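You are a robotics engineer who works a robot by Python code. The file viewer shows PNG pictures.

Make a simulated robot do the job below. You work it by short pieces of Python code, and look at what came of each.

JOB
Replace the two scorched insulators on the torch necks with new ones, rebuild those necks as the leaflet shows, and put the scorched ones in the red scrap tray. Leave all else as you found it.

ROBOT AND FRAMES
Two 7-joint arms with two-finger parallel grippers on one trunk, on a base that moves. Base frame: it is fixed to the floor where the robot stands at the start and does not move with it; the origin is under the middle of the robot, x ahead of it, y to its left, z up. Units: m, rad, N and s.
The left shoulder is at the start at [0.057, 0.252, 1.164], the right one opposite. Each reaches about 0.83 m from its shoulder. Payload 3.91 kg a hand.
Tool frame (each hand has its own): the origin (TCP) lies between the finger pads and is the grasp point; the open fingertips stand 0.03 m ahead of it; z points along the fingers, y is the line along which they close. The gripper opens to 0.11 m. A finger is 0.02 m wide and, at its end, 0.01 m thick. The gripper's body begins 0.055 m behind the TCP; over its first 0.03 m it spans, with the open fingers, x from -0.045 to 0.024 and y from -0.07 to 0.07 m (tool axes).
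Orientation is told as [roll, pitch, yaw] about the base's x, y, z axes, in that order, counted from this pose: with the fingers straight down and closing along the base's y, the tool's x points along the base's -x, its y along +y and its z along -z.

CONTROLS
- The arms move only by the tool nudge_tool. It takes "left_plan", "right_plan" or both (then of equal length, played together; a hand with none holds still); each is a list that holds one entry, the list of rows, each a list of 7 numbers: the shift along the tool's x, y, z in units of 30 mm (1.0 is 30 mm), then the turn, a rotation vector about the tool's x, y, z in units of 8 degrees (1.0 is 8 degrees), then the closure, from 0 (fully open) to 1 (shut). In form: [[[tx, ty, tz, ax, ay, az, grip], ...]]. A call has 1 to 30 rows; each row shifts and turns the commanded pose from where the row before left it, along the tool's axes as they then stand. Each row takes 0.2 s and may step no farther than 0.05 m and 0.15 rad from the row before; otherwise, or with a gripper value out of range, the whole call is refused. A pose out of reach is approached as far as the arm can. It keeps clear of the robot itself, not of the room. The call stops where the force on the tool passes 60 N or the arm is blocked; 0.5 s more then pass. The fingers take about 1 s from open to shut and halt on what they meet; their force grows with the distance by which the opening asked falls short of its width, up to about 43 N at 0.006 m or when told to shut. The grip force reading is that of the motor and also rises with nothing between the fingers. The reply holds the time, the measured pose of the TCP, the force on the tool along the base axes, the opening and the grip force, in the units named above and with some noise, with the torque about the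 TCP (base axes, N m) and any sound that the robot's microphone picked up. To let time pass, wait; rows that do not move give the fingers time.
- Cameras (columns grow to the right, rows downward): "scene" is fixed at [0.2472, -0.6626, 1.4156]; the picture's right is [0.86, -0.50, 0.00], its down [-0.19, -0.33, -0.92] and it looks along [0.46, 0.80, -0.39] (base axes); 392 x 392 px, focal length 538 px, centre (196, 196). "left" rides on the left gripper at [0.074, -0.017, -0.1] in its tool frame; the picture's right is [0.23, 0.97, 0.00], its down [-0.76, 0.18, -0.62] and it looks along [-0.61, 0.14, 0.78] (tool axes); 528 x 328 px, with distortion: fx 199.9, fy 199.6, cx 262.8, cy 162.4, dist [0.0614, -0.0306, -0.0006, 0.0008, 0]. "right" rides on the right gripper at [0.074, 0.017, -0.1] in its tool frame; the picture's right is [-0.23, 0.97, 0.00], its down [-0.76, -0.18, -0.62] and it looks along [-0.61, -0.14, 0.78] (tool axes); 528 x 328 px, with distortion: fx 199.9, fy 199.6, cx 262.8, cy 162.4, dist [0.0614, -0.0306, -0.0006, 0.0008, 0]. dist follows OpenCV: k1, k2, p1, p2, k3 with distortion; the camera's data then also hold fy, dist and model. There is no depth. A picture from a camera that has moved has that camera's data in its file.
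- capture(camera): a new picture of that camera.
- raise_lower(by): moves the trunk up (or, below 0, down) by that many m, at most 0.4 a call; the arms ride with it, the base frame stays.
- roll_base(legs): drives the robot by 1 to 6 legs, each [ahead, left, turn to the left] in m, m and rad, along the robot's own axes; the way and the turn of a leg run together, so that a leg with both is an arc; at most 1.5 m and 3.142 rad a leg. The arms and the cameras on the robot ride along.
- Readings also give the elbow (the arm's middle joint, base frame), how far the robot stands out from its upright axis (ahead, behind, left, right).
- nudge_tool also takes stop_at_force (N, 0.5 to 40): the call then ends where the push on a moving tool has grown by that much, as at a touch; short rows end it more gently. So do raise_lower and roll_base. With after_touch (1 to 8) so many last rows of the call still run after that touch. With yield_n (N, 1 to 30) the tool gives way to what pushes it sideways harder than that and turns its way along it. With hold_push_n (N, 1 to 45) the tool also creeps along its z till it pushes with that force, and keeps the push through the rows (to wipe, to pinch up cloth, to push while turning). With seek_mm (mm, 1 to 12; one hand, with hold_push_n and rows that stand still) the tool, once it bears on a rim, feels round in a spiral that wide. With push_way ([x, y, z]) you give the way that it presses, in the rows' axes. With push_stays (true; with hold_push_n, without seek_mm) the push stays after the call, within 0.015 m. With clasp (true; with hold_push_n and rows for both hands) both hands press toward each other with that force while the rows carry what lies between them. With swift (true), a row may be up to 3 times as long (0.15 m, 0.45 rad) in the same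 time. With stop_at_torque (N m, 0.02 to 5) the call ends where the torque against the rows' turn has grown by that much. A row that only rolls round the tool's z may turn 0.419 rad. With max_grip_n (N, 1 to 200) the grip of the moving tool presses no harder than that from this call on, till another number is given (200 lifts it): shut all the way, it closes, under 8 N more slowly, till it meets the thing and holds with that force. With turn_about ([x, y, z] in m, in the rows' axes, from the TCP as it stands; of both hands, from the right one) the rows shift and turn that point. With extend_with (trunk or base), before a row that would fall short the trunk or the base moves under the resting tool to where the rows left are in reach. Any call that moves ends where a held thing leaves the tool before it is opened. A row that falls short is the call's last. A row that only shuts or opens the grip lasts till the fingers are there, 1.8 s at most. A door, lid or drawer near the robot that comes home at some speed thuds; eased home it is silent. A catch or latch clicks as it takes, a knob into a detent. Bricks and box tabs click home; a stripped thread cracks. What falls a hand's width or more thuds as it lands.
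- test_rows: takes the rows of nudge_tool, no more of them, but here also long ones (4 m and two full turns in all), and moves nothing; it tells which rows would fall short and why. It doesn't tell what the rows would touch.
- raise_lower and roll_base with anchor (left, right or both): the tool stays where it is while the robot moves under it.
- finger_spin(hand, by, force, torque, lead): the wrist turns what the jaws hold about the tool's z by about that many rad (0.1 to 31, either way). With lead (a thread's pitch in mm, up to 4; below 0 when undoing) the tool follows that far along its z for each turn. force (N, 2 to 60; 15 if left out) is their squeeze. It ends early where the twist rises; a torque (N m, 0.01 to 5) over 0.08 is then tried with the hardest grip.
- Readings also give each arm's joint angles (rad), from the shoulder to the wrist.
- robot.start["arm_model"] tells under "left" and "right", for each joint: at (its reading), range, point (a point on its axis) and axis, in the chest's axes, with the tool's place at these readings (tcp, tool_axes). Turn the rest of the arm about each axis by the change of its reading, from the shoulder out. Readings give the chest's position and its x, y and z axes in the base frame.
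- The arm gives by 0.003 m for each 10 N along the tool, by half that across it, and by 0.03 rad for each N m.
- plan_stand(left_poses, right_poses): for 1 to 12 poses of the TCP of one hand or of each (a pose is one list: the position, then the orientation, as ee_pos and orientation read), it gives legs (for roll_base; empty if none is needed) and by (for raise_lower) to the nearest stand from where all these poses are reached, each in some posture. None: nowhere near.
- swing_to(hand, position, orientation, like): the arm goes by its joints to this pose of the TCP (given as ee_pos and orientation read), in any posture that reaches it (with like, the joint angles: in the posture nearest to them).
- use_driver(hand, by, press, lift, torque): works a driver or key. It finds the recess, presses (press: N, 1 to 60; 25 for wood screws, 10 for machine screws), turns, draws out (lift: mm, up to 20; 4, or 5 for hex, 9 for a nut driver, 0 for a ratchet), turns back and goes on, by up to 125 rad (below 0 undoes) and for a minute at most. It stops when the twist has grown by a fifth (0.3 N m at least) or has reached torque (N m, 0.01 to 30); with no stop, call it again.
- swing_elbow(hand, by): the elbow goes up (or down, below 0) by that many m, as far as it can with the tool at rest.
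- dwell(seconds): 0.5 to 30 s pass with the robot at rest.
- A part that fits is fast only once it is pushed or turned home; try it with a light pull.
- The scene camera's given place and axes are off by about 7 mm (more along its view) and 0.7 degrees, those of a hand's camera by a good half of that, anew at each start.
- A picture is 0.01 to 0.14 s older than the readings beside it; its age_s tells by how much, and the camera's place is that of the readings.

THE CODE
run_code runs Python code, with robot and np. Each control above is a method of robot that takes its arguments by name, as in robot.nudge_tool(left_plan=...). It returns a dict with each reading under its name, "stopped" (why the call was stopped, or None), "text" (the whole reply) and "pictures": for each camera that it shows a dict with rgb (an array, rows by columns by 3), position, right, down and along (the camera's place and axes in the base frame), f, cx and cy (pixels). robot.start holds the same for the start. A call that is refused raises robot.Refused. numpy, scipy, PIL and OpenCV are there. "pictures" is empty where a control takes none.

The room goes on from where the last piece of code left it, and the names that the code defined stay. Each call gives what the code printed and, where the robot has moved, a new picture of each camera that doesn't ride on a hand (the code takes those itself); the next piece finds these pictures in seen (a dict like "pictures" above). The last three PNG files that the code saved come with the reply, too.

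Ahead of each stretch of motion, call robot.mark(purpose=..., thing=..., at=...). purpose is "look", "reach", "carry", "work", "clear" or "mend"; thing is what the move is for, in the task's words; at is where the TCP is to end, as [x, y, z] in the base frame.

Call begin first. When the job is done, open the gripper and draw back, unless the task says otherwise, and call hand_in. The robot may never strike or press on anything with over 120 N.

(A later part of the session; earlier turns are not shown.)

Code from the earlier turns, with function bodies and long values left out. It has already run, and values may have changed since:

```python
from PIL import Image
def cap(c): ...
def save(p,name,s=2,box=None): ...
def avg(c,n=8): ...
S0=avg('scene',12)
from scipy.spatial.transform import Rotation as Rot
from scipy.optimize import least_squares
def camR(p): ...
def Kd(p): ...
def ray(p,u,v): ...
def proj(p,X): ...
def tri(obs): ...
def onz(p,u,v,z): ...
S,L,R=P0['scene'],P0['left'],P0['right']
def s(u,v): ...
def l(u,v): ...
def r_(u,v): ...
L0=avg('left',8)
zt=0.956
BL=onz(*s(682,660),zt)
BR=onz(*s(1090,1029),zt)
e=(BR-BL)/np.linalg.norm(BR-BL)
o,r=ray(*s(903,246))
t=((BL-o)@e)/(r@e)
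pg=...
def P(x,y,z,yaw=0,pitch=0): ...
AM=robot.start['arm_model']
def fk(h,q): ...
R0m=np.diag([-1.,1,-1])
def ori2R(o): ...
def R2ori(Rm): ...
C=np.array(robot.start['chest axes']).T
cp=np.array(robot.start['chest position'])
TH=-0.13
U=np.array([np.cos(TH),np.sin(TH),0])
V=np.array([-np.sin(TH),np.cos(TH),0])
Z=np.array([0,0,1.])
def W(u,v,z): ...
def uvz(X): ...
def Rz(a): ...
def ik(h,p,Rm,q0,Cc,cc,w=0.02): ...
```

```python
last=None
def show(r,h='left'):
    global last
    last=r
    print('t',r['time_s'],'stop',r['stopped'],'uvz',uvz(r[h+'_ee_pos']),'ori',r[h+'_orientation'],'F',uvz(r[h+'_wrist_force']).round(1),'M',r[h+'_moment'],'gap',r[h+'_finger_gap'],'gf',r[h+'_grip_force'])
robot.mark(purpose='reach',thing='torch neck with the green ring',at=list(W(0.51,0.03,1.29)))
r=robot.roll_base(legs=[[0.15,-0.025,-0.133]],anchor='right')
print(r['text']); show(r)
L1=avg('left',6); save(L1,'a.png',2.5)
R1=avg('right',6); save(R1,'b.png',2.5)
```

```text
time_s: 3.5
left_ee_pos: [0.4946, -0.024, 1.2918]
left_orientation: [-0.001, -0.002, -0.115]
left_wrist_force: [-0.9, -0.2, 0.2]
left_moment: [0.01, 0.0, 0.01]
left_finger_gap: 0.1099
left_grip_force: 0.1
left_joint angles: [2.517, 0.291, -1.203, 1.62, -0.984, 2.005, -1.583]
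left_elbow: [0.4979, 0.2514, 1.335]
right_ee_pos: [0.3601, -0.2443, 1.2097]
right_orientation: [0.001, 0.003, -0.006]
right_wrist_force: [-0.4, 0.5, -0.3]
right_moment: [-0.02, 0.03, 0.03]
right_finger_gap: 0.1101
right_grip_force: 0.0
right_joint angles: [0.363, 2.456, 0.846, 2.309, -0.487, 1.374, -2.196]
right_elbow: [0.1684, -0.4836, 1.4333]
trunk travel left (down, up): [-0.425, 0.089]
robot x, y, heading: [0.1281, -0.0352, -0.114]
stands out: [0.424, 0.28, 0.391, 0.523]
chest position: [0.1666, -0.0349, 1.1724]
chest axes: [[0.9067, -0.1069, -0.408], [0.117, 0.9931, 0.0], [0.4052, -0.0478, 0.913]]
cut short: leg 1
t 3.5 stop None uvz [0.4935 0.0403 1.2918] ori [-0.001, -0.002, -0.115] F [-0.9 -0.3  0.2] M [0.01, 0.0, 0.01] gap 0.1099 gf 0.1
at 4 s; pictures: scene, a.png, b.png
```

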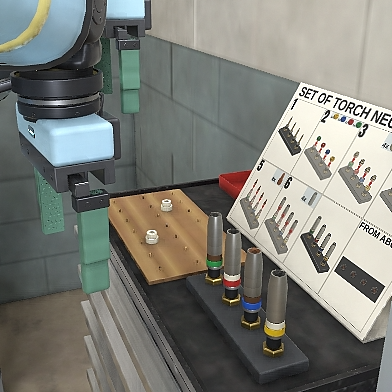

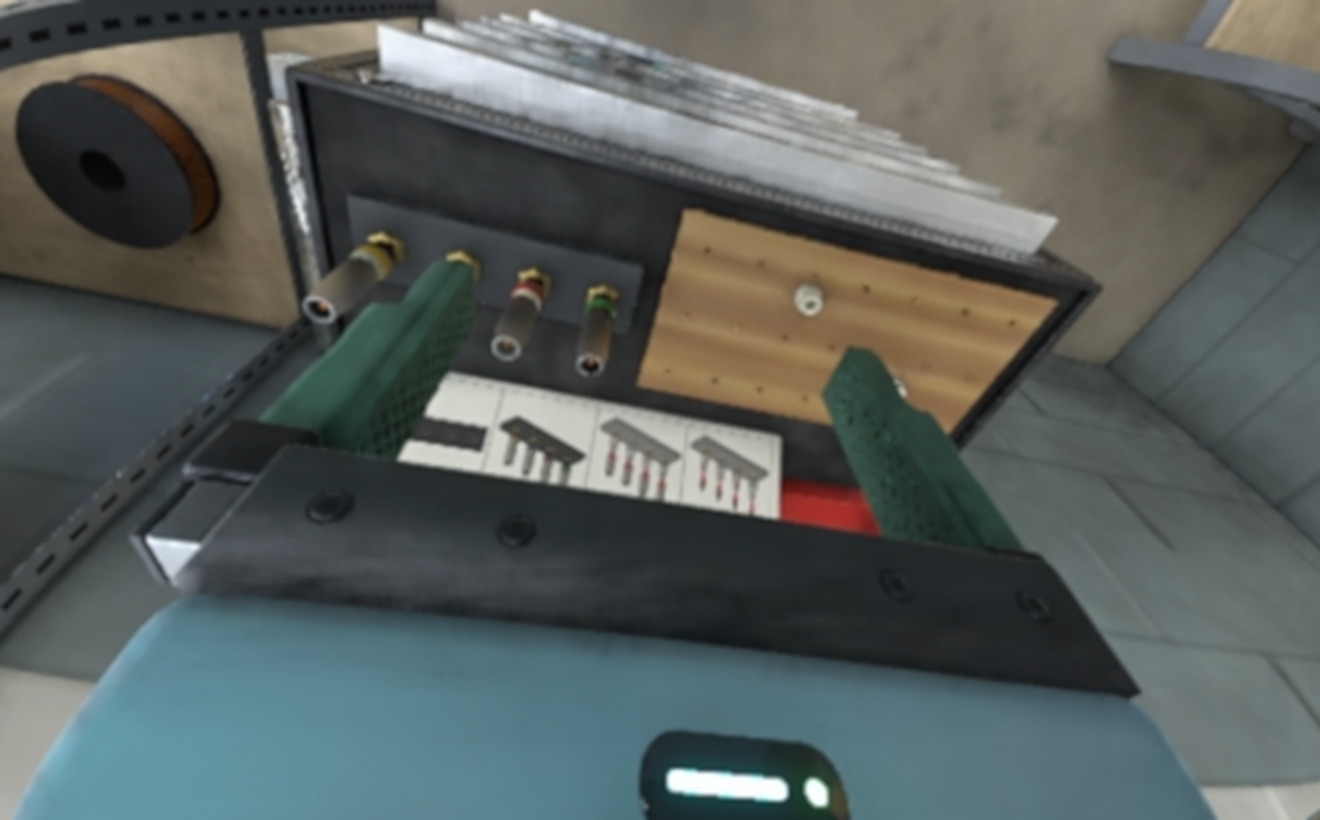

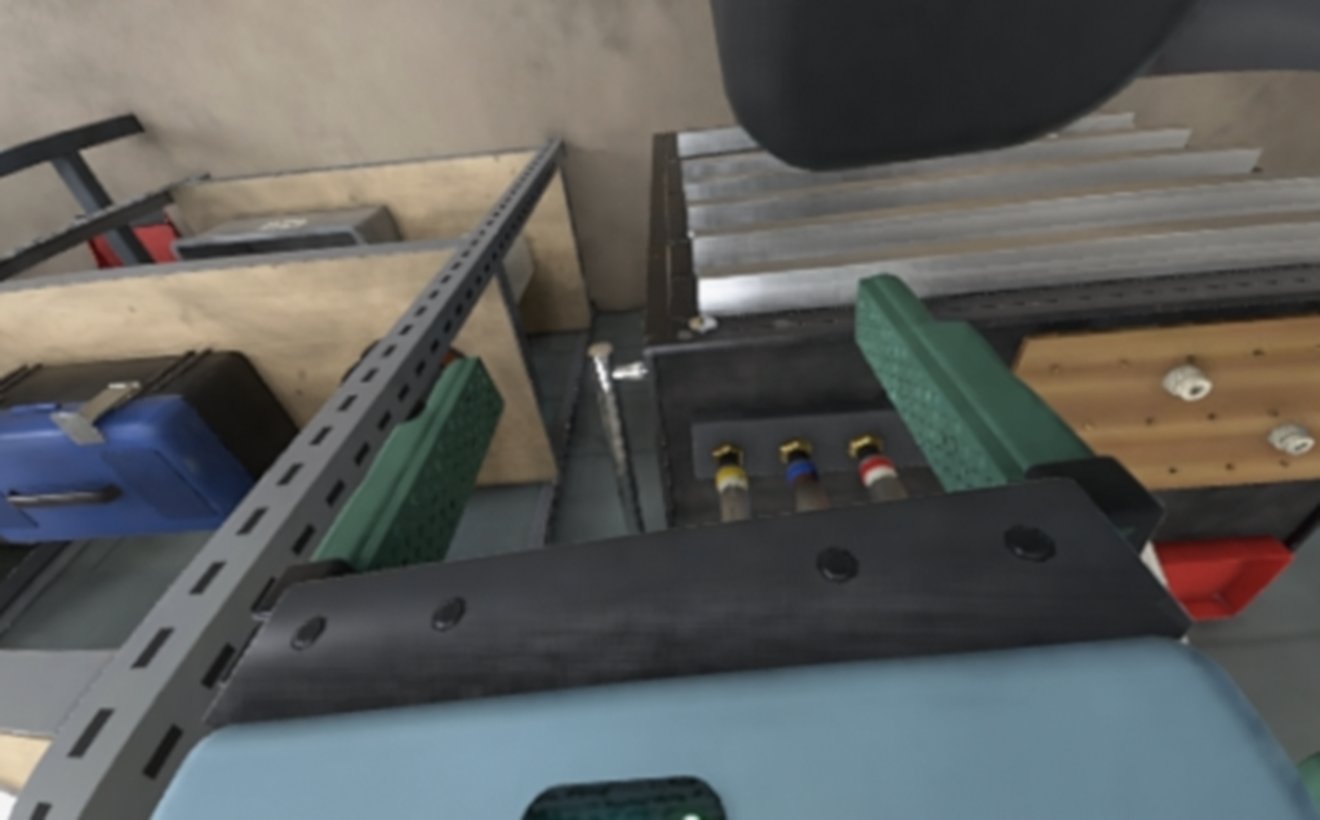

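```python
from scipy.spatial.transform import Slerp
from scipy.interpolate import PchipInterpolator
from PIL import ImageDraw
rs=[robot.capture(camera='left') for i in range(10)]
print(rs[0].keys())
try:
    print(np.array([x['left_ee_pos'] for x in rs]).std(0),np.array([x['left_orientation'] for x in rs]).std(0),np.array([x['left_wrist_force'] for x in rs]).std(0))
except Exception as e: print(e)
print(np.array([x['pictures']['left']['position'] for x in rs]).std(0))
CP=np.array([0.074,-0.017,-0.1]);
def camat(p,Rm):
    # nominal left camera at a tool pose
    Rt=ori2R(last['left_orientation']); d=dict(L1)
    for k in ['right','down','along']: d[k]=Rm@CT[k]
    d['position']=p+Rm@CP; return d
Rt=ori2R(last['left_orientation']); CT={k:Rt.T@L1[k] for k in ['right','down','along']}; print(CT, Rt.T@(L1['position']-last['left_ee_pos']))
def leaf(a,b): # a 0..1 from left, b 0..1 from bottom
    return W(0.765+0.15*b,0.252-0.419*a,0.956+0.264*b)
ims=[]
for (u,v,z,pit) in [(0.70,-0.02,1.19,-0.8),(0.74,-0.04,1.19,-0.9),(0.72,-0.06,1.2,-0.65),(0.74,-0.02,1.17,-1.0)]:
    c=camat(W(u,v,z),ori2R([0,pit,TH])); im=Image.fromarray(L1['rgb']).copy(); d=ImageDraw.Draw(im)
    for a in np.linspace(0,1,5): d.line([tuple(x) for x in proj(c,[leaf(a,b) for b in np.linspace(0,.9,10)])],fill='red')
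    for b in [0,.45,.9]: d.line([tuple(x) for x in proj(c,[leaf(a,b) for a in np.linspace(0,1,10)])],fill='red')
    ims.append(np.array(im))
Image.fromarray(np.vstack([np.hstack(ims[:2]),np.hstack(ims[2:])])).save('a.png')
```

```text
dict_keys(['stopped', 'text', 'taken', 'pictures'])
'left_ee_pos'
[0. 0. 0.]
{'right': array([0.2257, 0.9742, 0.0011]), 'down': array([-0.7634,  0.1775, -0.6211]), 'along': array([-0.6051,  0.1393,  0.7838])} [ 0.0734 -0.0165 -0.0997]
at 4 s; pictures: a.png
```

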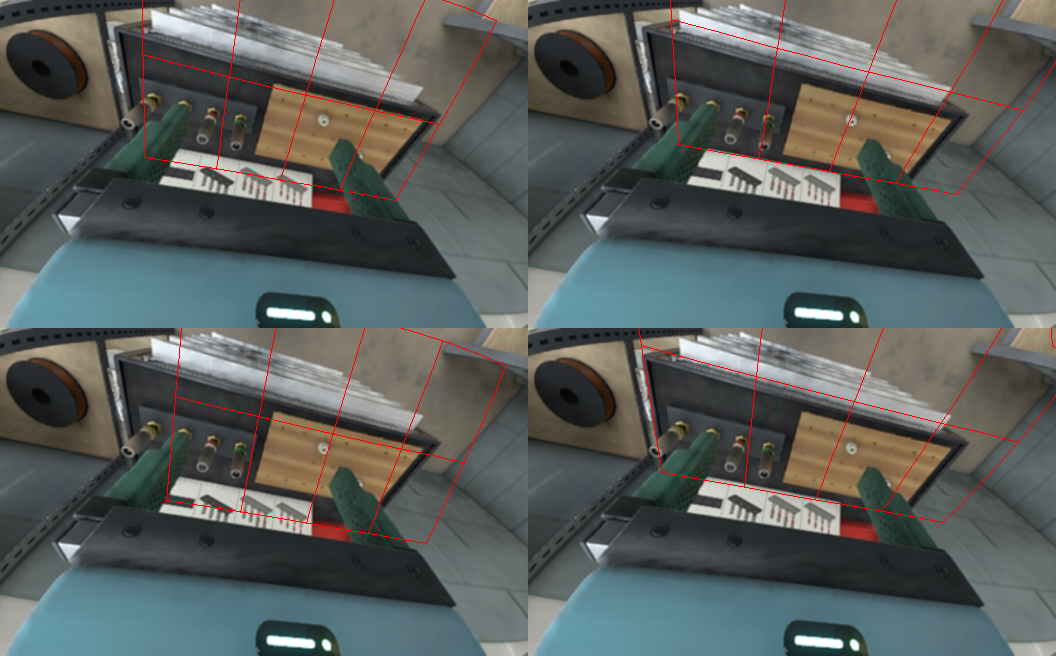

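```python
CMD={'p':np.array(last['left_ee_pos'],float),'R':ori2R(last['left_orientation']),'g':0.0}
def gp(w): return float(np.clip(1-w/0.11,0,1))
def RR(yaw,pit=0.,roll=0.): return ori2R([roll,pit,yaw+TH])
def rows_for(poses):
    p,Rm=CMD['p'].copy(),CMD['R'].copy(); rows=[]
    for q,Q,g in poses:
        d=Rm.T@(q-p); a=Rot.from_matrix(Rm.T@Q).as_rotvec()
        rows.append([float(x) for x in np.r_[d/0.03,a/np.radians(8),g]]); p,Rm=q,Q
    return rows
def path(wps,step=0.035,astep=0.13,ease=True,nmin=1):
    # wps: list of (pos,R or None,grip or None); smooth path through them
    Ps=[CMD['p']];Rs=[CMD['R']];Gs=[CMD['g']]
    for w in wps:
        Ps.append(np.array(w[0],float)); Rs.append(Rs[-1] if len(w)<2 or w[1] is None else w[1]); Gs.append(Gs[-1] if len(w)<3 or w[2] is None else w[2])
    c=[0]
    for i in range(1,len(Ps)):
        c.append(c[-1]+max(np.linalg.norm(Ps[i]-Ps[i-1])/step,Rot.from_matrix(Rs[i-1].T@Rs[i]).magnitude()/astep,0.3))
    c=np.array(c); Pu=np.array([uvz(p) for p in Ps]); f=PchipInterpolator(c,Pu); sl=Slerp(c,Rot.from_matrix(Rs))
    n=max(nmin,int(np.ceil(c[-1]))+(1 if ease and c[-1]>1.5 else 0))
    while True:
        w=np.ones(n)
        if ease and n>2: w[0]=0.55;w[-1]=0.45
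        ts=np.minimum(np.cumsum(w)/w.sum()*c[-1],c[-1])
        poses=[(W(*f(t)),sl(t).as_matrix(),float(np.interp(t,c,Gs))) for t in ts]
        rw=np.array(rows_for(poses))
        if np.linalg.norm(rw[:,:3],axis=1).max()*0.03<0.048 and np.linalg.norm(rw[:,3:6],axis=1).max()*np.radians(8)<0.148: return poses
        n+=1
LOG=[]
def run(poses,**kw):
    r=robot.nudge_tool(left_plan=[rows_for(poses)],**kw)
    CMD['p'],CMD['R'],CMD['g']=poses[-1][0].copy(),poses[-1][1].copy(),poses[-1][2]
    show(r)
    extra=[x for x in r['text'].split('\n') if not x.startswith(('time_s','left_ee','left_ori','left_wrist','left_moment','left_finger','left_grip','left_joint','left_elbow','right_','trunk','robot x','stands','chest'))]
    if extra: print('   ',extra)
    err=np.array(r['left_ee_pos'])-CMD['p']; print('    err mm',(uvz(err)*1000).round(1),'rot',Rot.from_matrix(ori2R(r['left_orientation'])@CMD['R'].T).as_rotvec().round(3))
    LOG.append(r); return r
def sync(r=None):
    r=r or last; CMD['p']=np.array(r['left_ee_pos'],float); CMD['R']=ori2R(r['left_orientation'])
def test(poses):
    t=robot.test_rows(left_plan=[rows_for(poses)]); print(t['text']); return t
ps=path([(W(0.72,-0.08,1.2),RR(0,-0.65),0)])
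print(len(ps)); test(ps)
test(ps+[(W(.63,.024,1.16),RR(1.57),0),(W(.63,-.096,1.16),RR(1.57),0),(W(.63,-.096,1.04),RR(1.57),0),(W(.664,.331,1.1),RR(1.57),0),(W(.664,.331,.995),RR(1.57),0),(W(.75,.36,1.06),RR(0.7,-0.3),0),(W(.87,.38,1.02),RR(0.2,-0.6),0)])
```

```text
9
every row is in reach
every row is in reach
at 4 s; pictures: scene
```

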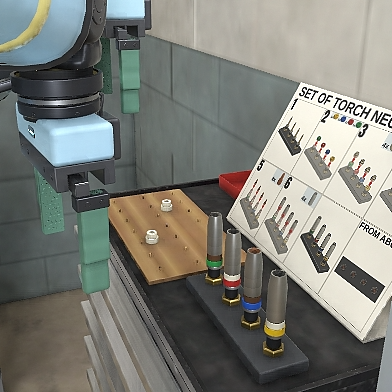

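```python
robot.mark(purpose='look',thing='leaflet',at=list(W(0.72,-0.08,1.2)))
r=run(ps)
L2=avg('left',12); S2=avg('scene',6)
im=Image.fromarray(L2['rgb']).rotate(180); im.resize((1320,820),Image.LANCZOS).save('a.png')
im.crop((20,100,400,328)).resize((1520,912),Image.LANCZOS).save('b.png')
```

```text
t 5.8 stop None uvz [ 0.7174 -0.0796  1.1976] ori [0.002, -0.649, -0.132] F [ 0.2 -0.5 -0.2] M [0.02, -0.01, 0.01] gap 0.1099 gf 0.0
    ["left joints allow a turn about the tool's z of: [1.047, -5.236]"]
    err mm [-2.6  0.4 -2.4] rot [ 0.002  0.001 -0.001]
at 6 s; pictures: scene, a.png, b.png
```

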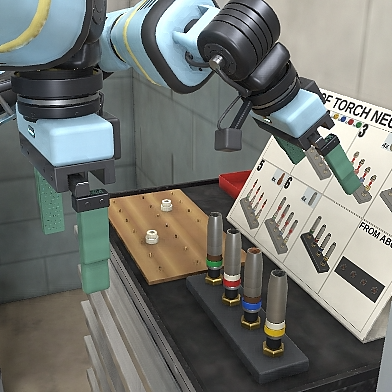

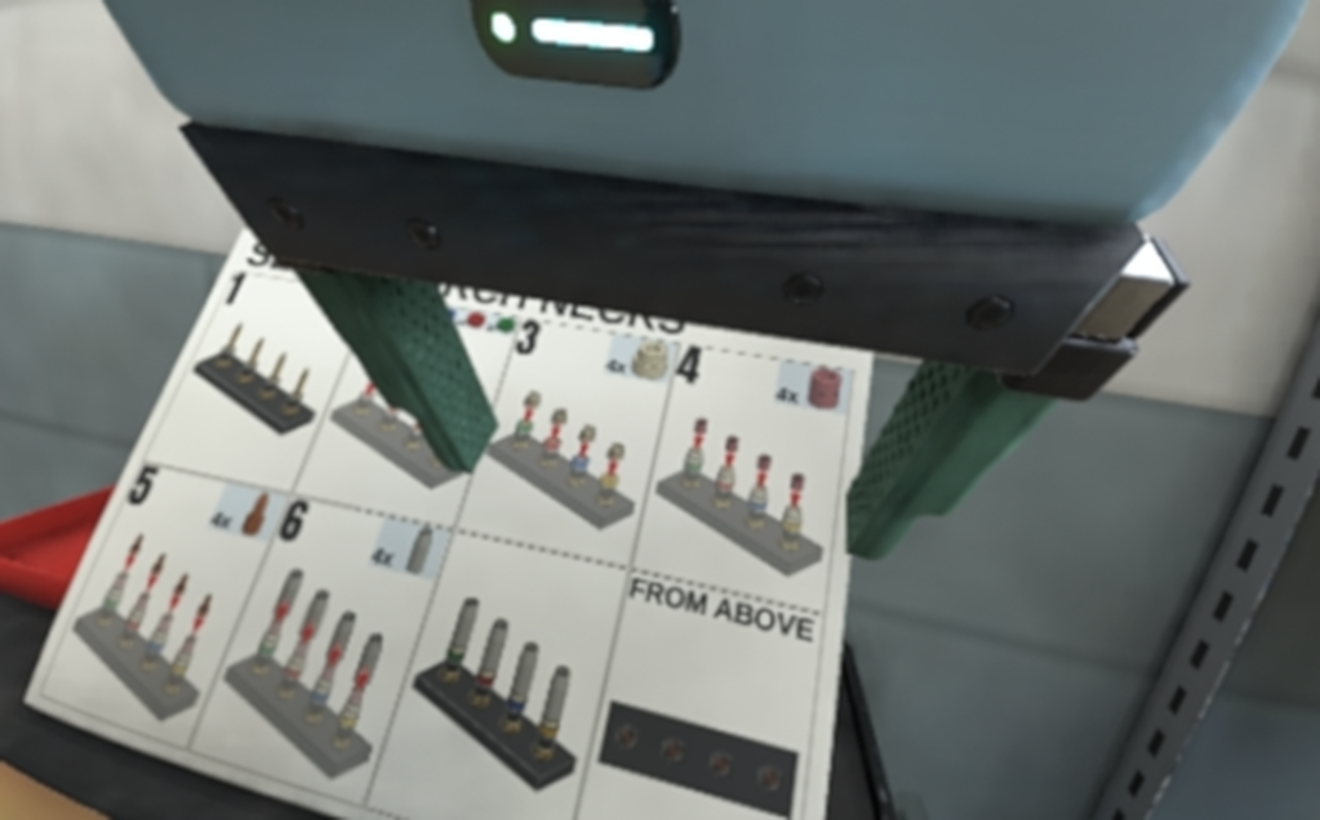

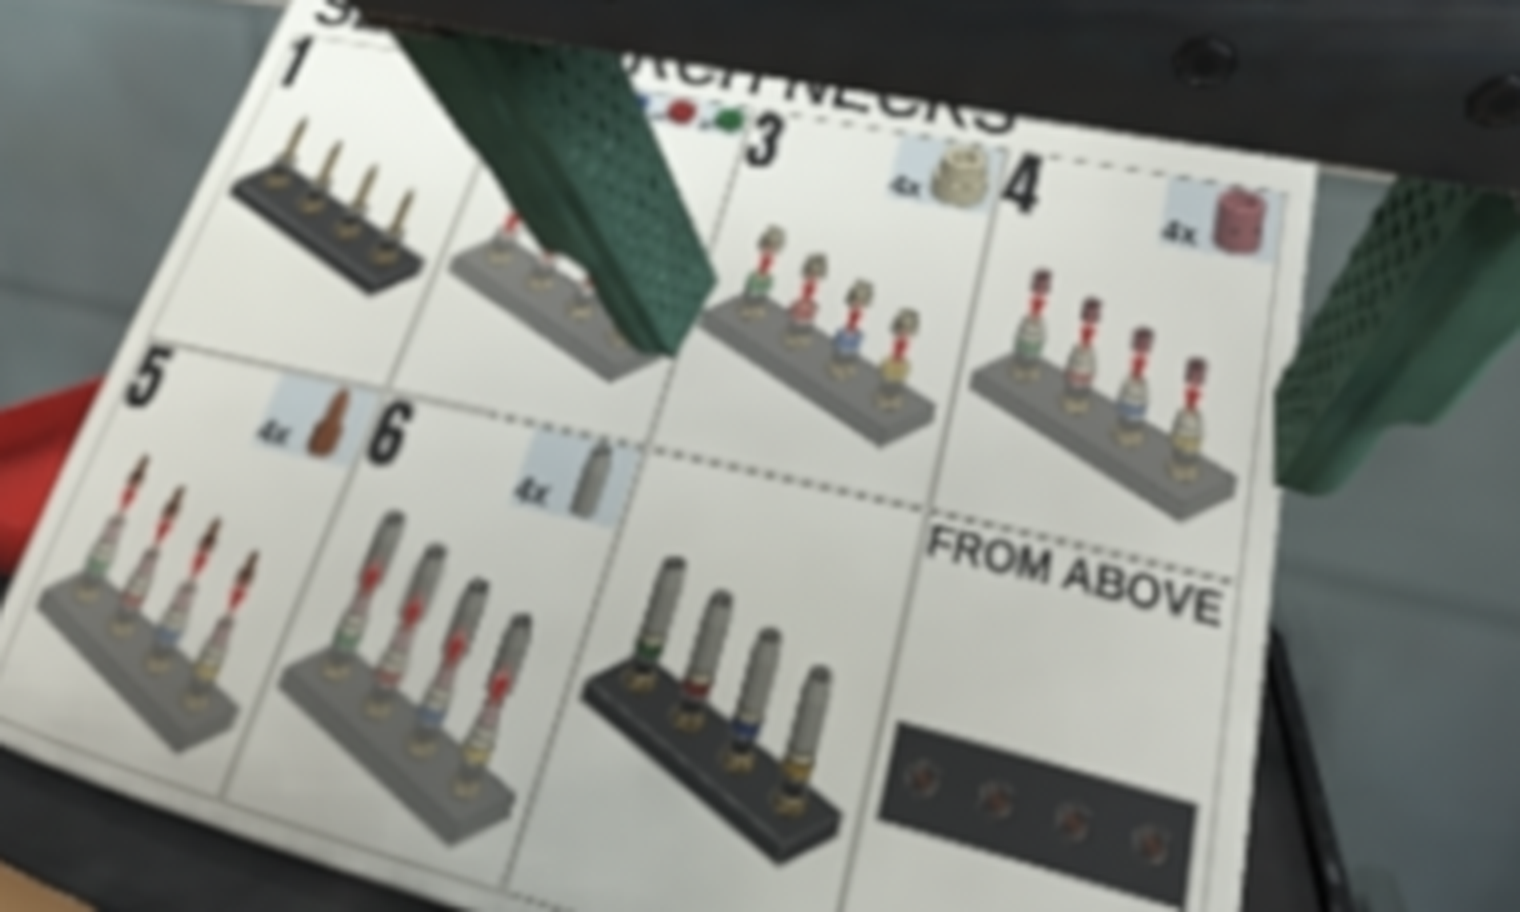

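```python
print(last['text'])
for n,o in dict(gtop=[s(646,642),l(466,465),(L1,590.5/2.5-.5,363/2.5-.5)],ytop=[s(837,820),l(217,408),(L1,320/2.5-.5,308/2.5-.5)],rtop=[s(701,692),(L1,506/2.5-.5,346/2.5-.5)],i1=[s(455,697),l(677,411),(L1,810/2.5-.5,303/2.5-.5)]).items():
    X,e=tri(o); print(n,uvz(X),e)
tgt=W(0.631,0.024,1.14)
robot.mark(purpose='reach',thing='nozzle of the green neck',at=list(tgt))
ps=path([(W(0.65,0.0,1.175),RR(1.2,-0.1),gp(0.055)),(tgt,RR(np.pi/2),gp(0.046))],astep=0.14)
print(len(ps))
r=run(ps)
L3=avg('left',8); S3=avg('scene',6); save(L3,'a.png',2.5); save(S3,'b.png',5,(150,110,330,330))
```

```text
time_s: 5.8
left_ee_pos: [0.701, -0.1719, 1.1976]
left_orientation: [0.002, -0.649, -0.132]
left_wrist_force: [0.1, -0.5, -0.2]
left_moment: [0.02, -0.01, 0.01]
left_finger_gap: 0.1099
left_grip_force: 0.0
left_joint angles: [2.456, -0.037, -1.63, 1.225, -1.724, 1.452, -1.878]
left_elbow: [0.5066, 0.1393, 1.3108]
right_ee_pos: [0.36, -0.2442, 1.2099]
right_orientation: [-0.001, 0.003, -0.006]
right_wrist_force: [0.0, 0.0, 0.3]
right_moment: [-0.03, 0.01, 0.03]
right_finger_gap: 0.1101
right_grip_force: 0.0
right_joint angles: [0.367, 2.454, 0.846, 2.307, -0.485, 1.377, -2.196]
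right_elbow: [0.1721, -0.4838, 1.432]
left joints allow a turn about the tool's z of: [1.047, -5.236]
trunk travel left (down, up): [-0.425, 0.089]
robot x, y, heading: [0.1282, -0.0352, -0.114]
stands out: [0.612, 0.28, 0.309, 0.523]
chest position: [0.167, -0.0339, 1.1718]
chest axes: [[0.9062, -0.1068, -0.409], [0.1171, 0.9931, 0.0], [0.4062, -0.0479, 0.9125]]
gtop [0.6298 0.0238 1.0861] [array([-1.7053,  1.9449]), array([-0.8214,  0.9298]), array([0.4352, 0.9451])]
ytop [ 0.6296 -0.1575  1.0874] [array([-1.5679,  1.5496]), array([-0.0704,  0.6291]), array([-0.3875,  0.791 ])]
rtop [ 0.6297 -0.0375  1.0885] [array([-1.4765,  1.1201]), array([-0.4141,  1.3606])]
i1 [0.589  0.2049 0.9812] [array([-1.2143,  1.351 ]), array([-0.7696,  0.8975]), array([0.7676, 0.2742])]
14
t 9.0 stop None uvz [0.6317 0.0241 1.1406] ori [0.007, 0.001, 1.442] F [-0.4 -0.3  0. ] M [0.0, 0.02, 0.05] gap 0.0457 gf 0.0
    ["left joints allow a turn about the tool's z of: [2.618, -3.84]"]
    err mm [0.7 0.1 0.6] rot [-0.     0.007  0.001]
at 9 s; pictures: scene, a.png, b.png
```

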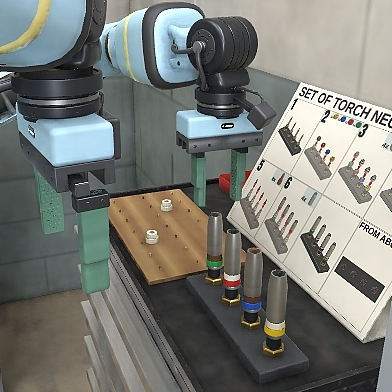

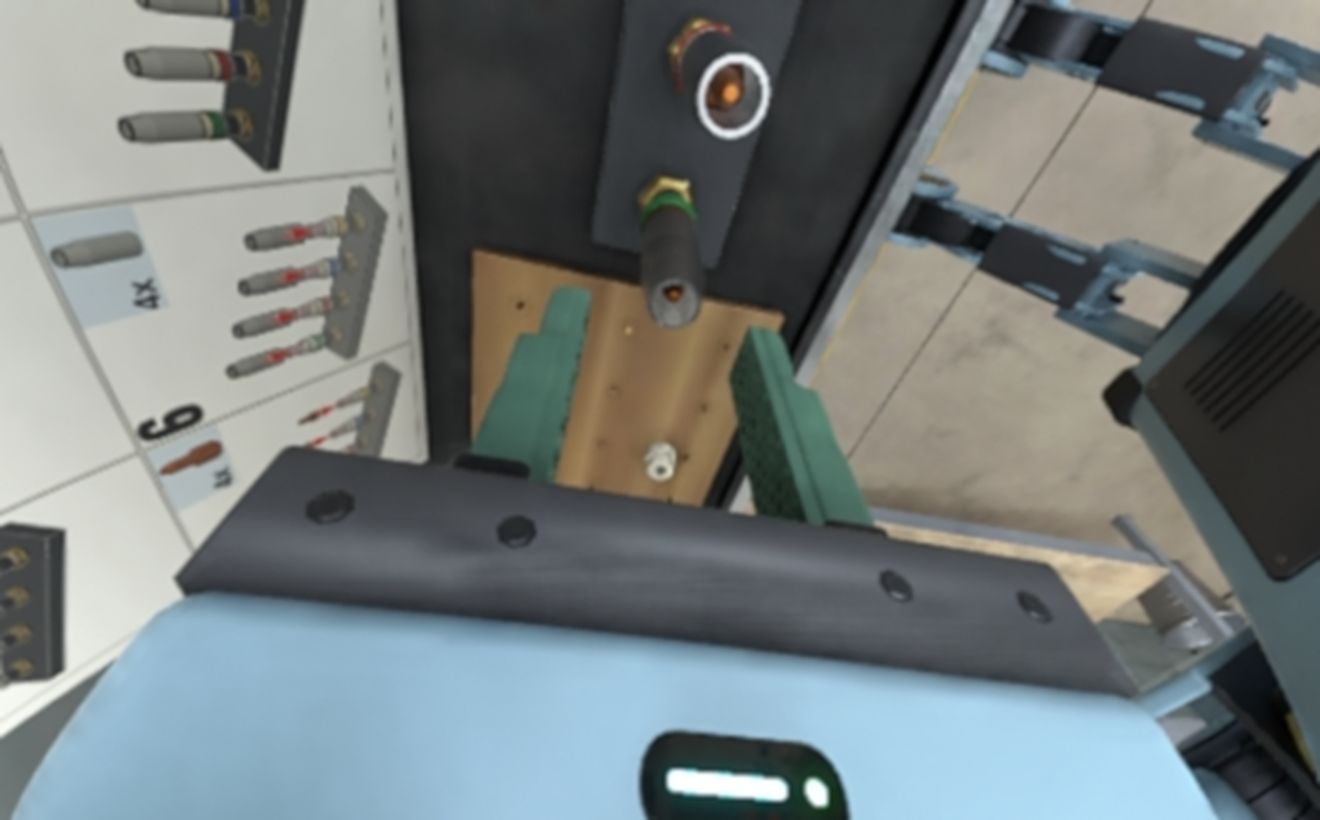

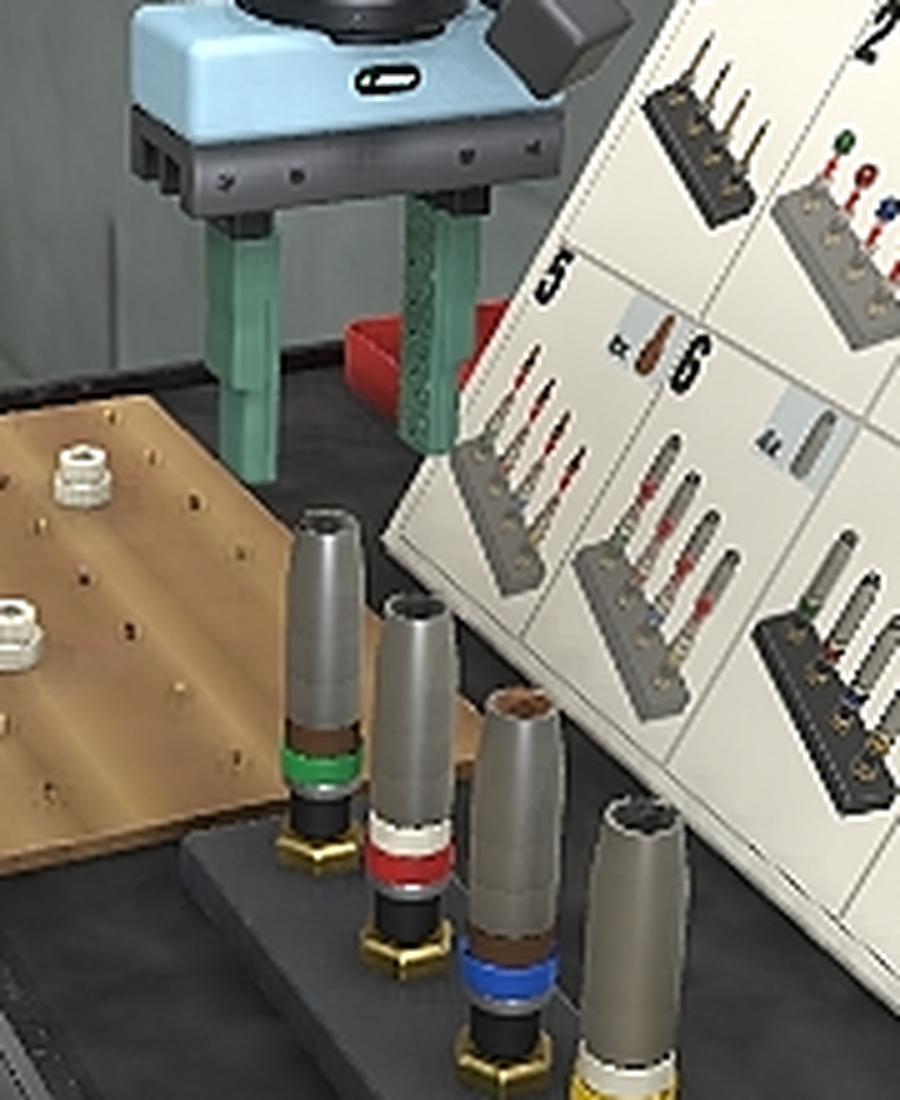

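```python
def zoom(p,box,s=8,marks=(),lines=(),grid=10,gamma=1.0):
    a=np.asarray(p['rgb']).astype(float)
    if gamma!=1: a=255*(a/255)**gamma
    im=Image.fromarray(a.astype(np.uint8)).crop(box); im=im.resize((im.width*s,im.height*s),Image.BICUBIC); d=ImageDraw.Draw(im)
    if grid:
        for u in range((box[0]//grid+1)*grid,box[2],grid):
            d.line([((u-box[0])*s,0),((u-box[0])*s,8)],fill='yellow'); d.text(((u-box[0])*s+2,8),str(u),fill='yellow')
        for v in range((box[1]//grid+1)*grid,box[3],grid):
            d.line([(0,(v-box[1])*s),(8,(v-box[1])*s)],fill='yellow'); d.text((10,(v-box[1])*s-5),str(v),fill='yellow')
    for m in marks:
        x,y=(m[0]-box[0])*s,(m[1]-box[1])*s; d.line([(x-5,y),(x+5,y)],fill='cyan'); d.line([(x,y-5),(x,y+5)],fill='cyan')
    for ln in lines:
        d.line([((x-box[0])*s,(y-box[1])*s) for x,y in ln],fill=(255,0,255))
    return im
def toolpose(p):
    # tool pose from the picture's own camera data
    Rc=camR(p); 
    Ct=np.array([CT0['right'],CT0['down'],CT0['along']])
    Rm=Rot.from_matrix(Rc.T@Ct).as_matrix(); return np.array(p['position'])-Rm@CP0,Rm
# nominal mount from the readings
ms=[]
for p,rr in [(L0,robot.start),(L2,LOG[0]),(L3,LOG[1])]:
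    Rt=ori2R(rr['left_orientation']); ms.append(np.r_[Rt.T@p['right'],Rt.T@p['down'],Rt.T@p['along'],Rt.T@(p['position']-rr['left_ee_pos'])]); print(ms[-1])
zoom(L3,(200,0,340,200),6).save('a.png')
zoom(L1,(110,75,380,175),5).save('b.png')
zoom(S3,(180,140,260,240),10).save('c.png')
```

```text
[ 0.2281  0.9736  0.0002 -0.762   0.1787 -0.6224 -0.6061  0.142   0.7826  0.0733 -0.0169 -0.099 ]
[ 0.2263  0.974   0.0006 -0.7627  0.1775 -0.6219 -0.6059  0.1403  0.7831  0.0733 -0.017  -0.0989]
[ 0.2264  0.974   0.0026 -0.762   0.1788 -0.6224 -0.6067  0.1388  0.7828  0.073  -0.016  -0.098 ]
at 9 s; pictures: a.png, b.png, c.png
```

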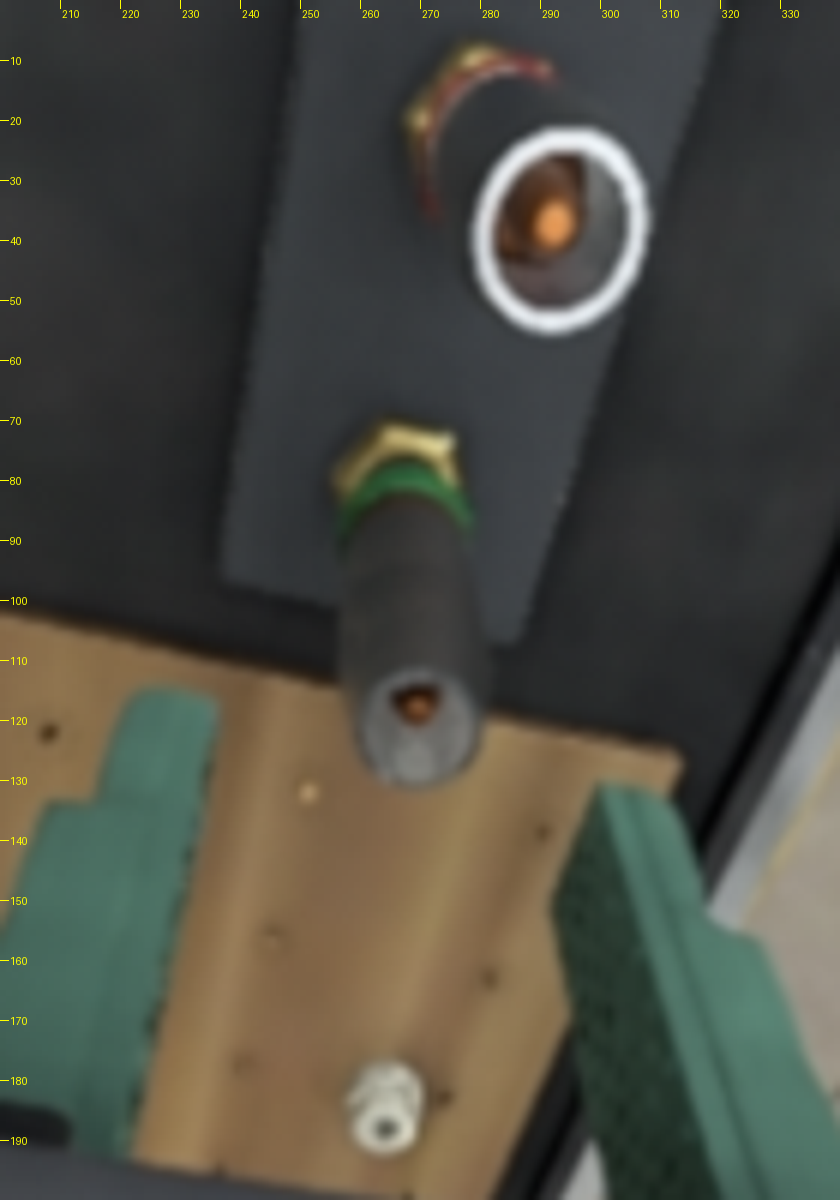

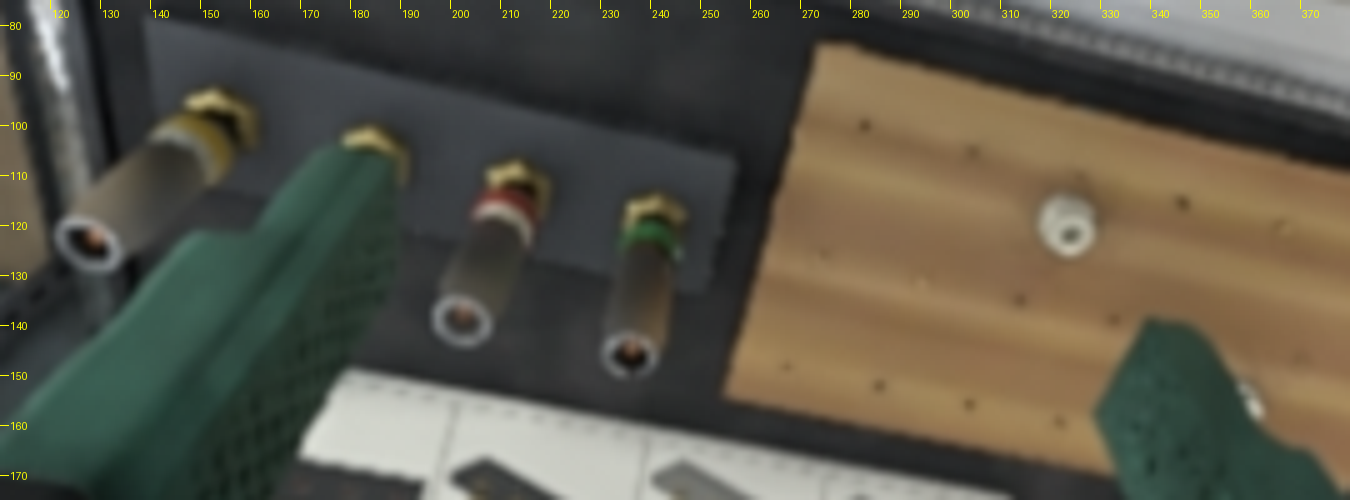

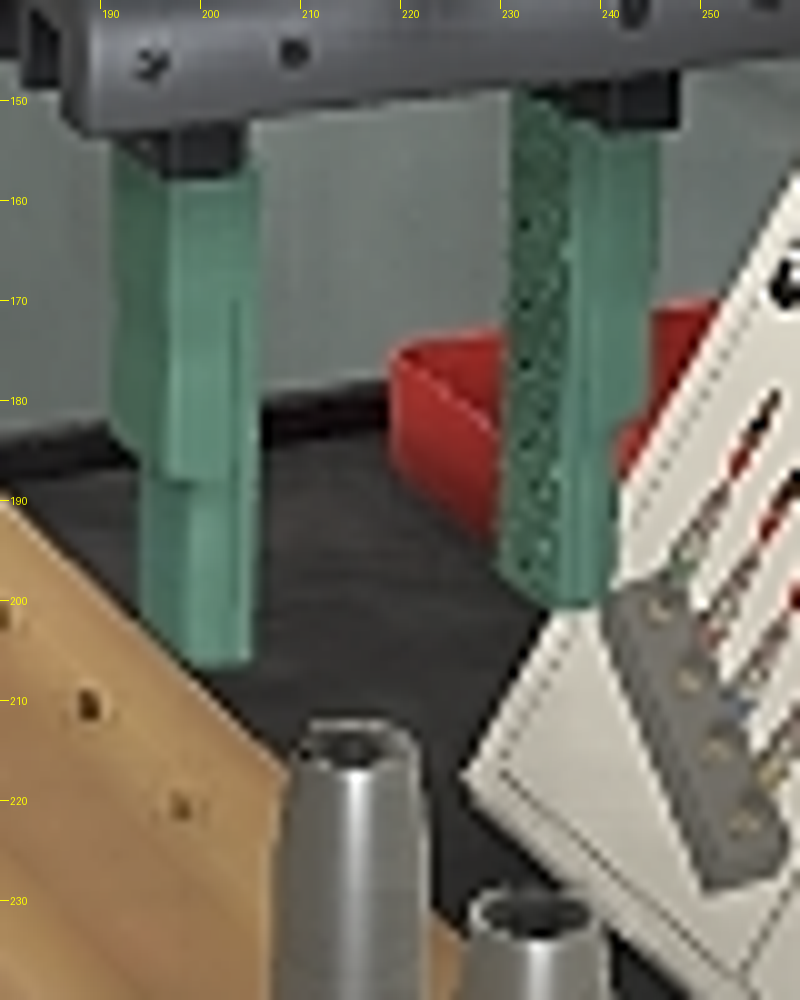

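```python
m=np.mean(ms+[np.r_[CT['right'],CT['down'],CT['along'],0,0,0]],0)
Ct=Rot.from_matrix(m[:9].reshape(3,3)).as_matrix(); CT0=dict(right=Ct[0],down=Ct[1],along=Ct[2]); CP0=np.array([0.0735,-0.0168,-0.0996])
for p,rr in [(L0,robot.start),(L2,LOG[0]),(L3,LOG[1])]:
    a,b=toolpose(p); print(((a-rr['left_ee_pos'])*1000).round(2),R2ori(b)-rr['left_orientation'])
print(uvz(toolpose(L3)[0]),uvz(toolpose(L2)[0]))
OBS=[] # (kind, pic, name, u, v, sigma)
def ob(kind,p,d,box=(0,0),s=1,sig=0.5):
    for n,(u,v) in d.items(): OBS.append((kind,p,n,box[0]+u/s,box[1]+v/s,sig*(2 if n[:2] in('bc','pc') else 1)))
ob('L',L3,dict(rtop=(561.5,231.5),gtop=(419,727.5),i1=(385,1129),r2c0=(49,732),r1c0=(308,793),r0c0=(543,832),r1c1=(273,935),r0c1=(489,979),r1c2=(243,1062),r0c2=(444,1098),bcNR=(684,753),pcFL=(221,578),pcNL=(520,645)),(200,0),6)
ob('L',L1,dict(ytop=(89,243),rtop=(462,321),gtop=(630,354),i1=(1071,234),r0c0=(865,125),r0c1=(972,152),r0c3=(1182,203),r1c0=(825,254),r1c2=(1021,300),r2c0=(787,367),r2c1=(879,386),r2c2=(969,405),bcNR=(818,42),bcFR=(724,397),pcNL=(737,157),pcFL=(708,293)),(110,75),5)
ob('L',L0,dict(i1=(663,302),i2=(840,478),r0c0=(458,179),r0c1=(568,212),r0c2=(676,247),r0c3=(778,279),r0c5=(971,339),r1c0=(416,290),r1c1=(521,320),r1c2=(622,348),r1c3=(719,376),r1c4=(812,402),r1c5=(904,431),r1c6=(990,455),r2c0=(384,389),r2c1=(479,415),r2c2=(574,441),r2c3=(667,466),r2c4=(755,488),r2c6=(926,531),bcNR=(408,99),bcFR=(314,412)),(160,115),6)
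ob('S',S0,dict(i1=(415,457),i2=(533,211),r0c5=(158,287),r0c3=(272,450),r0c2=(338,540),r0c1=(404,638),r0c0=(482,748),r1c6=(346,182),r1c5=(405,251),r1c4=(463,322),r1c3=(535,405),r1c2=(608,490),r1c1=(686,580),r1c0=(778,693),r2c6=(580,150),r2c4=(710,287),r2c3=(782,362),bcNR=(390,858)),(100,175),8)
ob('S',S0,dict(gtop=(215.8,214.4),rtop=(233.5,231.2),ytop=(278.9,273.1),pcNL=(186.5,278)))
TOBS=[] # (kind, pic for tool pose, tool point, u,v,sigma)
g=0.0457/2
TOBS+=[('L',L3,(0.01,g,0.03),299.7,130.5,1.),('L',L3,(-0.01,g,0.03),292,150.8,1.),('L',L3,(0.01,-g,0.03),236.7,116.7,1.)]
TOBS+=[('L',L1,(0.01,.055,0.03),339.6,138.6,1.),('L',L1,(-0.01,.055,0.03),328.6,157.4,1.),('L',L1,(0.01,-.055,0.03),190,107,1.5)]
TOBS+=[('S',L3,(0.01,g,0.03),205.2,206.3,.8),('S',L3,(0.01,-g,0.03),236,201,.8),('S',L3,(-0.01,-g,0.03),229.7,197,.8)]
CAL={'L':np.zeros(6),'S':np.zeros(6)}
def corr(kind,p,x=None):
    x=CAL[kind] if x is None else x
    Rc=camR(p); d=dict(p); d['position']=np.array(p['position'])+Rc.T@x[:3]
    Rn=Rot.from_matrix(Rot.from_rotvec(x[3:]).as_matrix().T@Rc).as_matrix(); d['right'],d['down'],d['along']=Rn; return d
PTS={}
def bundle(verbose=True):
    names=sorted({o[2] for o in OBS}); 
    X0=[tri([(corr(o[0],o[1]),o[3],o[4]) for o in OBS if o[2]==n])[0] for n in names]
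    def f(x):
        c={'L':x[:6],'S':x[6:12]}; X=x[12:].reshape(-1,3); res=[]; cache={}
        def cc(k,p):
            key=(k,id(p))
            if key not in cache: cache[key]=corr(k,p,c[k])
            return cache[key]
        for k,p,n,u,v,sg in OBS: res+=list((proj(cc(k,p),X[names.index(n)])-[u,v])/sg)
        for k,p,t,u,v,sg in TOBS:
            a,b=toolpose(p); res+=list((proj(cc(k,p if k=='L' else S0),a+b@np.array(t))-[u,v])/sg)
        res+=list(x[:3]/0.003)+list(x[3:6]/0.005)+list(x[6:9]/0.006)+list(x[9:12]/0.009)
        return np.array(res)
    so=least_squares(f,np.r_[CAL['L'],CAL['S'],np.ravel(X0)],loss='soft_l1',x_scale=0.001)
    CAL['L'],CAL['S']=so.x[:6],so.x[6:12]; cov=np.linalg.inv(so.jac.T@so.jac); sd=np.sqrt(np.diag(cov))
    print('L',CAL['L'],sd[:6]);print('S',CAL['S'],sd[6:12]); print('rms',np.sqrt(np.mean(so.fun**2)))
    for i,n in enumerate(names):
        PTS[n]=so.x[12+3*i:15+3*i]
        if verbose: print(n,uvz(PTS[n]),(sd[12+3*i:15+3*i]*1000).round(1))
    print('tool res',so.fun[2*len(OBS):-12].round(1))
bundle()
```

```text
[ 0.22  0.13 -0.56] [ 0.0011 -0.0004  0.0016]
[ 0.54 -0.25 -0.41] [ 0.0007  0.0002 -0.0004]
[-0.56  0.71 -1.51] [-0.0014 -0.0009 -0.0003]
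[0.6311 0.0247 1.1391] [ 0.7179 -0.0798  1.1972]
L [-0.0031 -0.0009 -0.0033  0.0004  0.0062 -0.0013] [0.0008 0.0006 0.0013 0.0026 0.0025 0.003 ]
S [-0.0035  0.0002 -0.0002 -0.0003 -0.0017 -0.0041] [0.003  0.0034 0.0046 0.0043 0.0036 0.0057]
rms 0.5256424923676104
bcFR [0.7301 0.0766 0.9607] [12.9  2.2 15.1]
bcNR [0.539  0.0743 0.9652] [1.2 1.4 2.2]
gtop [0.6274 0.0223 1.0892] [0.5 0.7 1.1]
i1 [0.5865 0.2047 0.9842] [0.9 1.3 1.7]
i2 [0.6596 0.3308 0.9821] [2.2 2.6 2.6]
pcFL [0.6611 0.0528 0.9745] [1.5 2.  5.2]
pcNL [0.5919 0.0516 0.9746] [1.2 1.5 2.4]
r0c0 [0.5674 0.1034 0.9677] [0.7 1.  1.7]
r0c1 [0.5671 0.1534 0.9682] [0.8 1.1 1.7]
r0c2 [0.5673 0.2041 0.9672] [0.9 1.3 1.7]
r0c3 [0.5677 0.254  0.9667] [1.4 1.8 2.2]
r0c5 [0.5668 0.3532 0.9672] [1.9 2.6 2.6]
r1c0 [0.6315 0.1037 0.9676] [0.8 1.1 1.7]
r1c1 [0.6313 0.1527 0.9687] [0.8 1.4 2. ]
r1c2 [0.6318 0.2032 0.9676] [0.9 1.3 1.9]
r1c3 [0.6321 0.2538 0.9664] [1.7 2.1 2.3]
r1c4 [0.6307 0.3028 0.9676] [1.9 2.4 2.5]
r1c5 [0.633  0.3555 0.9653] [2.2 2.7 2.7]
r1c6 [0.6322 0.4041 0.9659] [2.4 3.1 2.9]
r2c0 [0.697  0.1036 0.9675] [1.1 1.4 2.8]
r2c1 [0.7018 0.1541 0.9624] [5.8 1.8 7.3]
r2c2 [0.7015 0.2044 0.9633] [5.9 2.4 7.1]
r2c3 [0.6963 0.2534 0.9671] [2.  2.3 2.5]
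r2c4 [0.6972 0.3035 0.9659] [2.2 2.5 2.7]
r2c6 [0.6995 0.4062 0.9634] [2.8 3.3 3.2]
rtop [ 0.6273 -0.037   1.0895] [0.6 0.6 1.1]
ytop [ 0.6268 -0.157   1.0902] [1.  1.  1.2]
tool res [-1.  -0.6 -1.9  0.6  1.   0.2 -0.8 -0.3 -1.1  1.2  0.5 -0.3  0.8 -0.6 -1.5  0.3 -1.1 -0.9]
at 9 s; pictures: none, as the robot has not moved
```

```python
Sc=corr('S',S0)
def zat(p,u,v,axis,rad=0.):
    o,r=ray(p,u,v); d=np.array(axis[:2])-o[:2]; D=np.linalg.norm(d); t=(D-rad)/np.linalg.norm(r[:2]); return o[2]+t*r[2]
GN=np.array([0.6274,0.0225]); BN=np.array([0.6271,-0.097])
print('btop',uvz(onz(Sc,254.7,250.4,1.0895)))
for n,(x,y,rad) in dict(nozb=(508,688,.0115),flb=(505,725,.0115),ringb=(503,773,.0125),nutb=(495,908,.013)).items(): print(n,zat(Sc,180+x/7,200+y/7,W(*BN,0),rad))
def here():
    p=cap('left'); a,b=toolpose(p); print('   here',uvz(a),'ori',R2ori(b)-[0,0,TH+np.pi/2],'tip',uvz(a+b[:,2]*0.03)); return a,b
RW=RR(np.pi/2)
tgt=W(*GN,1.072)
robot.mark(purpose='reach',thing='nozzle of the green neck',at=list(tgt))
r=run(path([(W(*GN,1.12),RW),(tgt,RW)],step=0.02))
here()
L4=avg('left',6); S4=avg('scene',6); zoom(L4,(200,40,340,200),6).save('a.png'); zoom(S4,(170,170,290,300),7).save('b.png')
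```

```text
btop [ 0.6277 -0.0961  1.0895]
nozb 1.0264187792908286
flb 1.018342418792126
ringb 1.0084726833831552
nutb 0.9784923544623483
t 10.4 stop None uvz [0.6276 0.0228 1.0729] ori [0.006, 0.002, 1.438] F [-0.1 -0.4  0. ] M [-0.01, -0.02, 0.03] gap 0.0457 gf 0.0
    ["left joints allow a turn about the tool's z of: [2.618, -3.84]"]
    err mm [0.2 0.3 0.9] rot [-0.001  0.006 -0.003]
   here [0.6268 0.0225 1.0725] ori [ 0.0054 -0.0008 -0.0009] tip [0.6266 0.0225 1.0425]
at 10 s; pictures: scene, a.png, b.png
```

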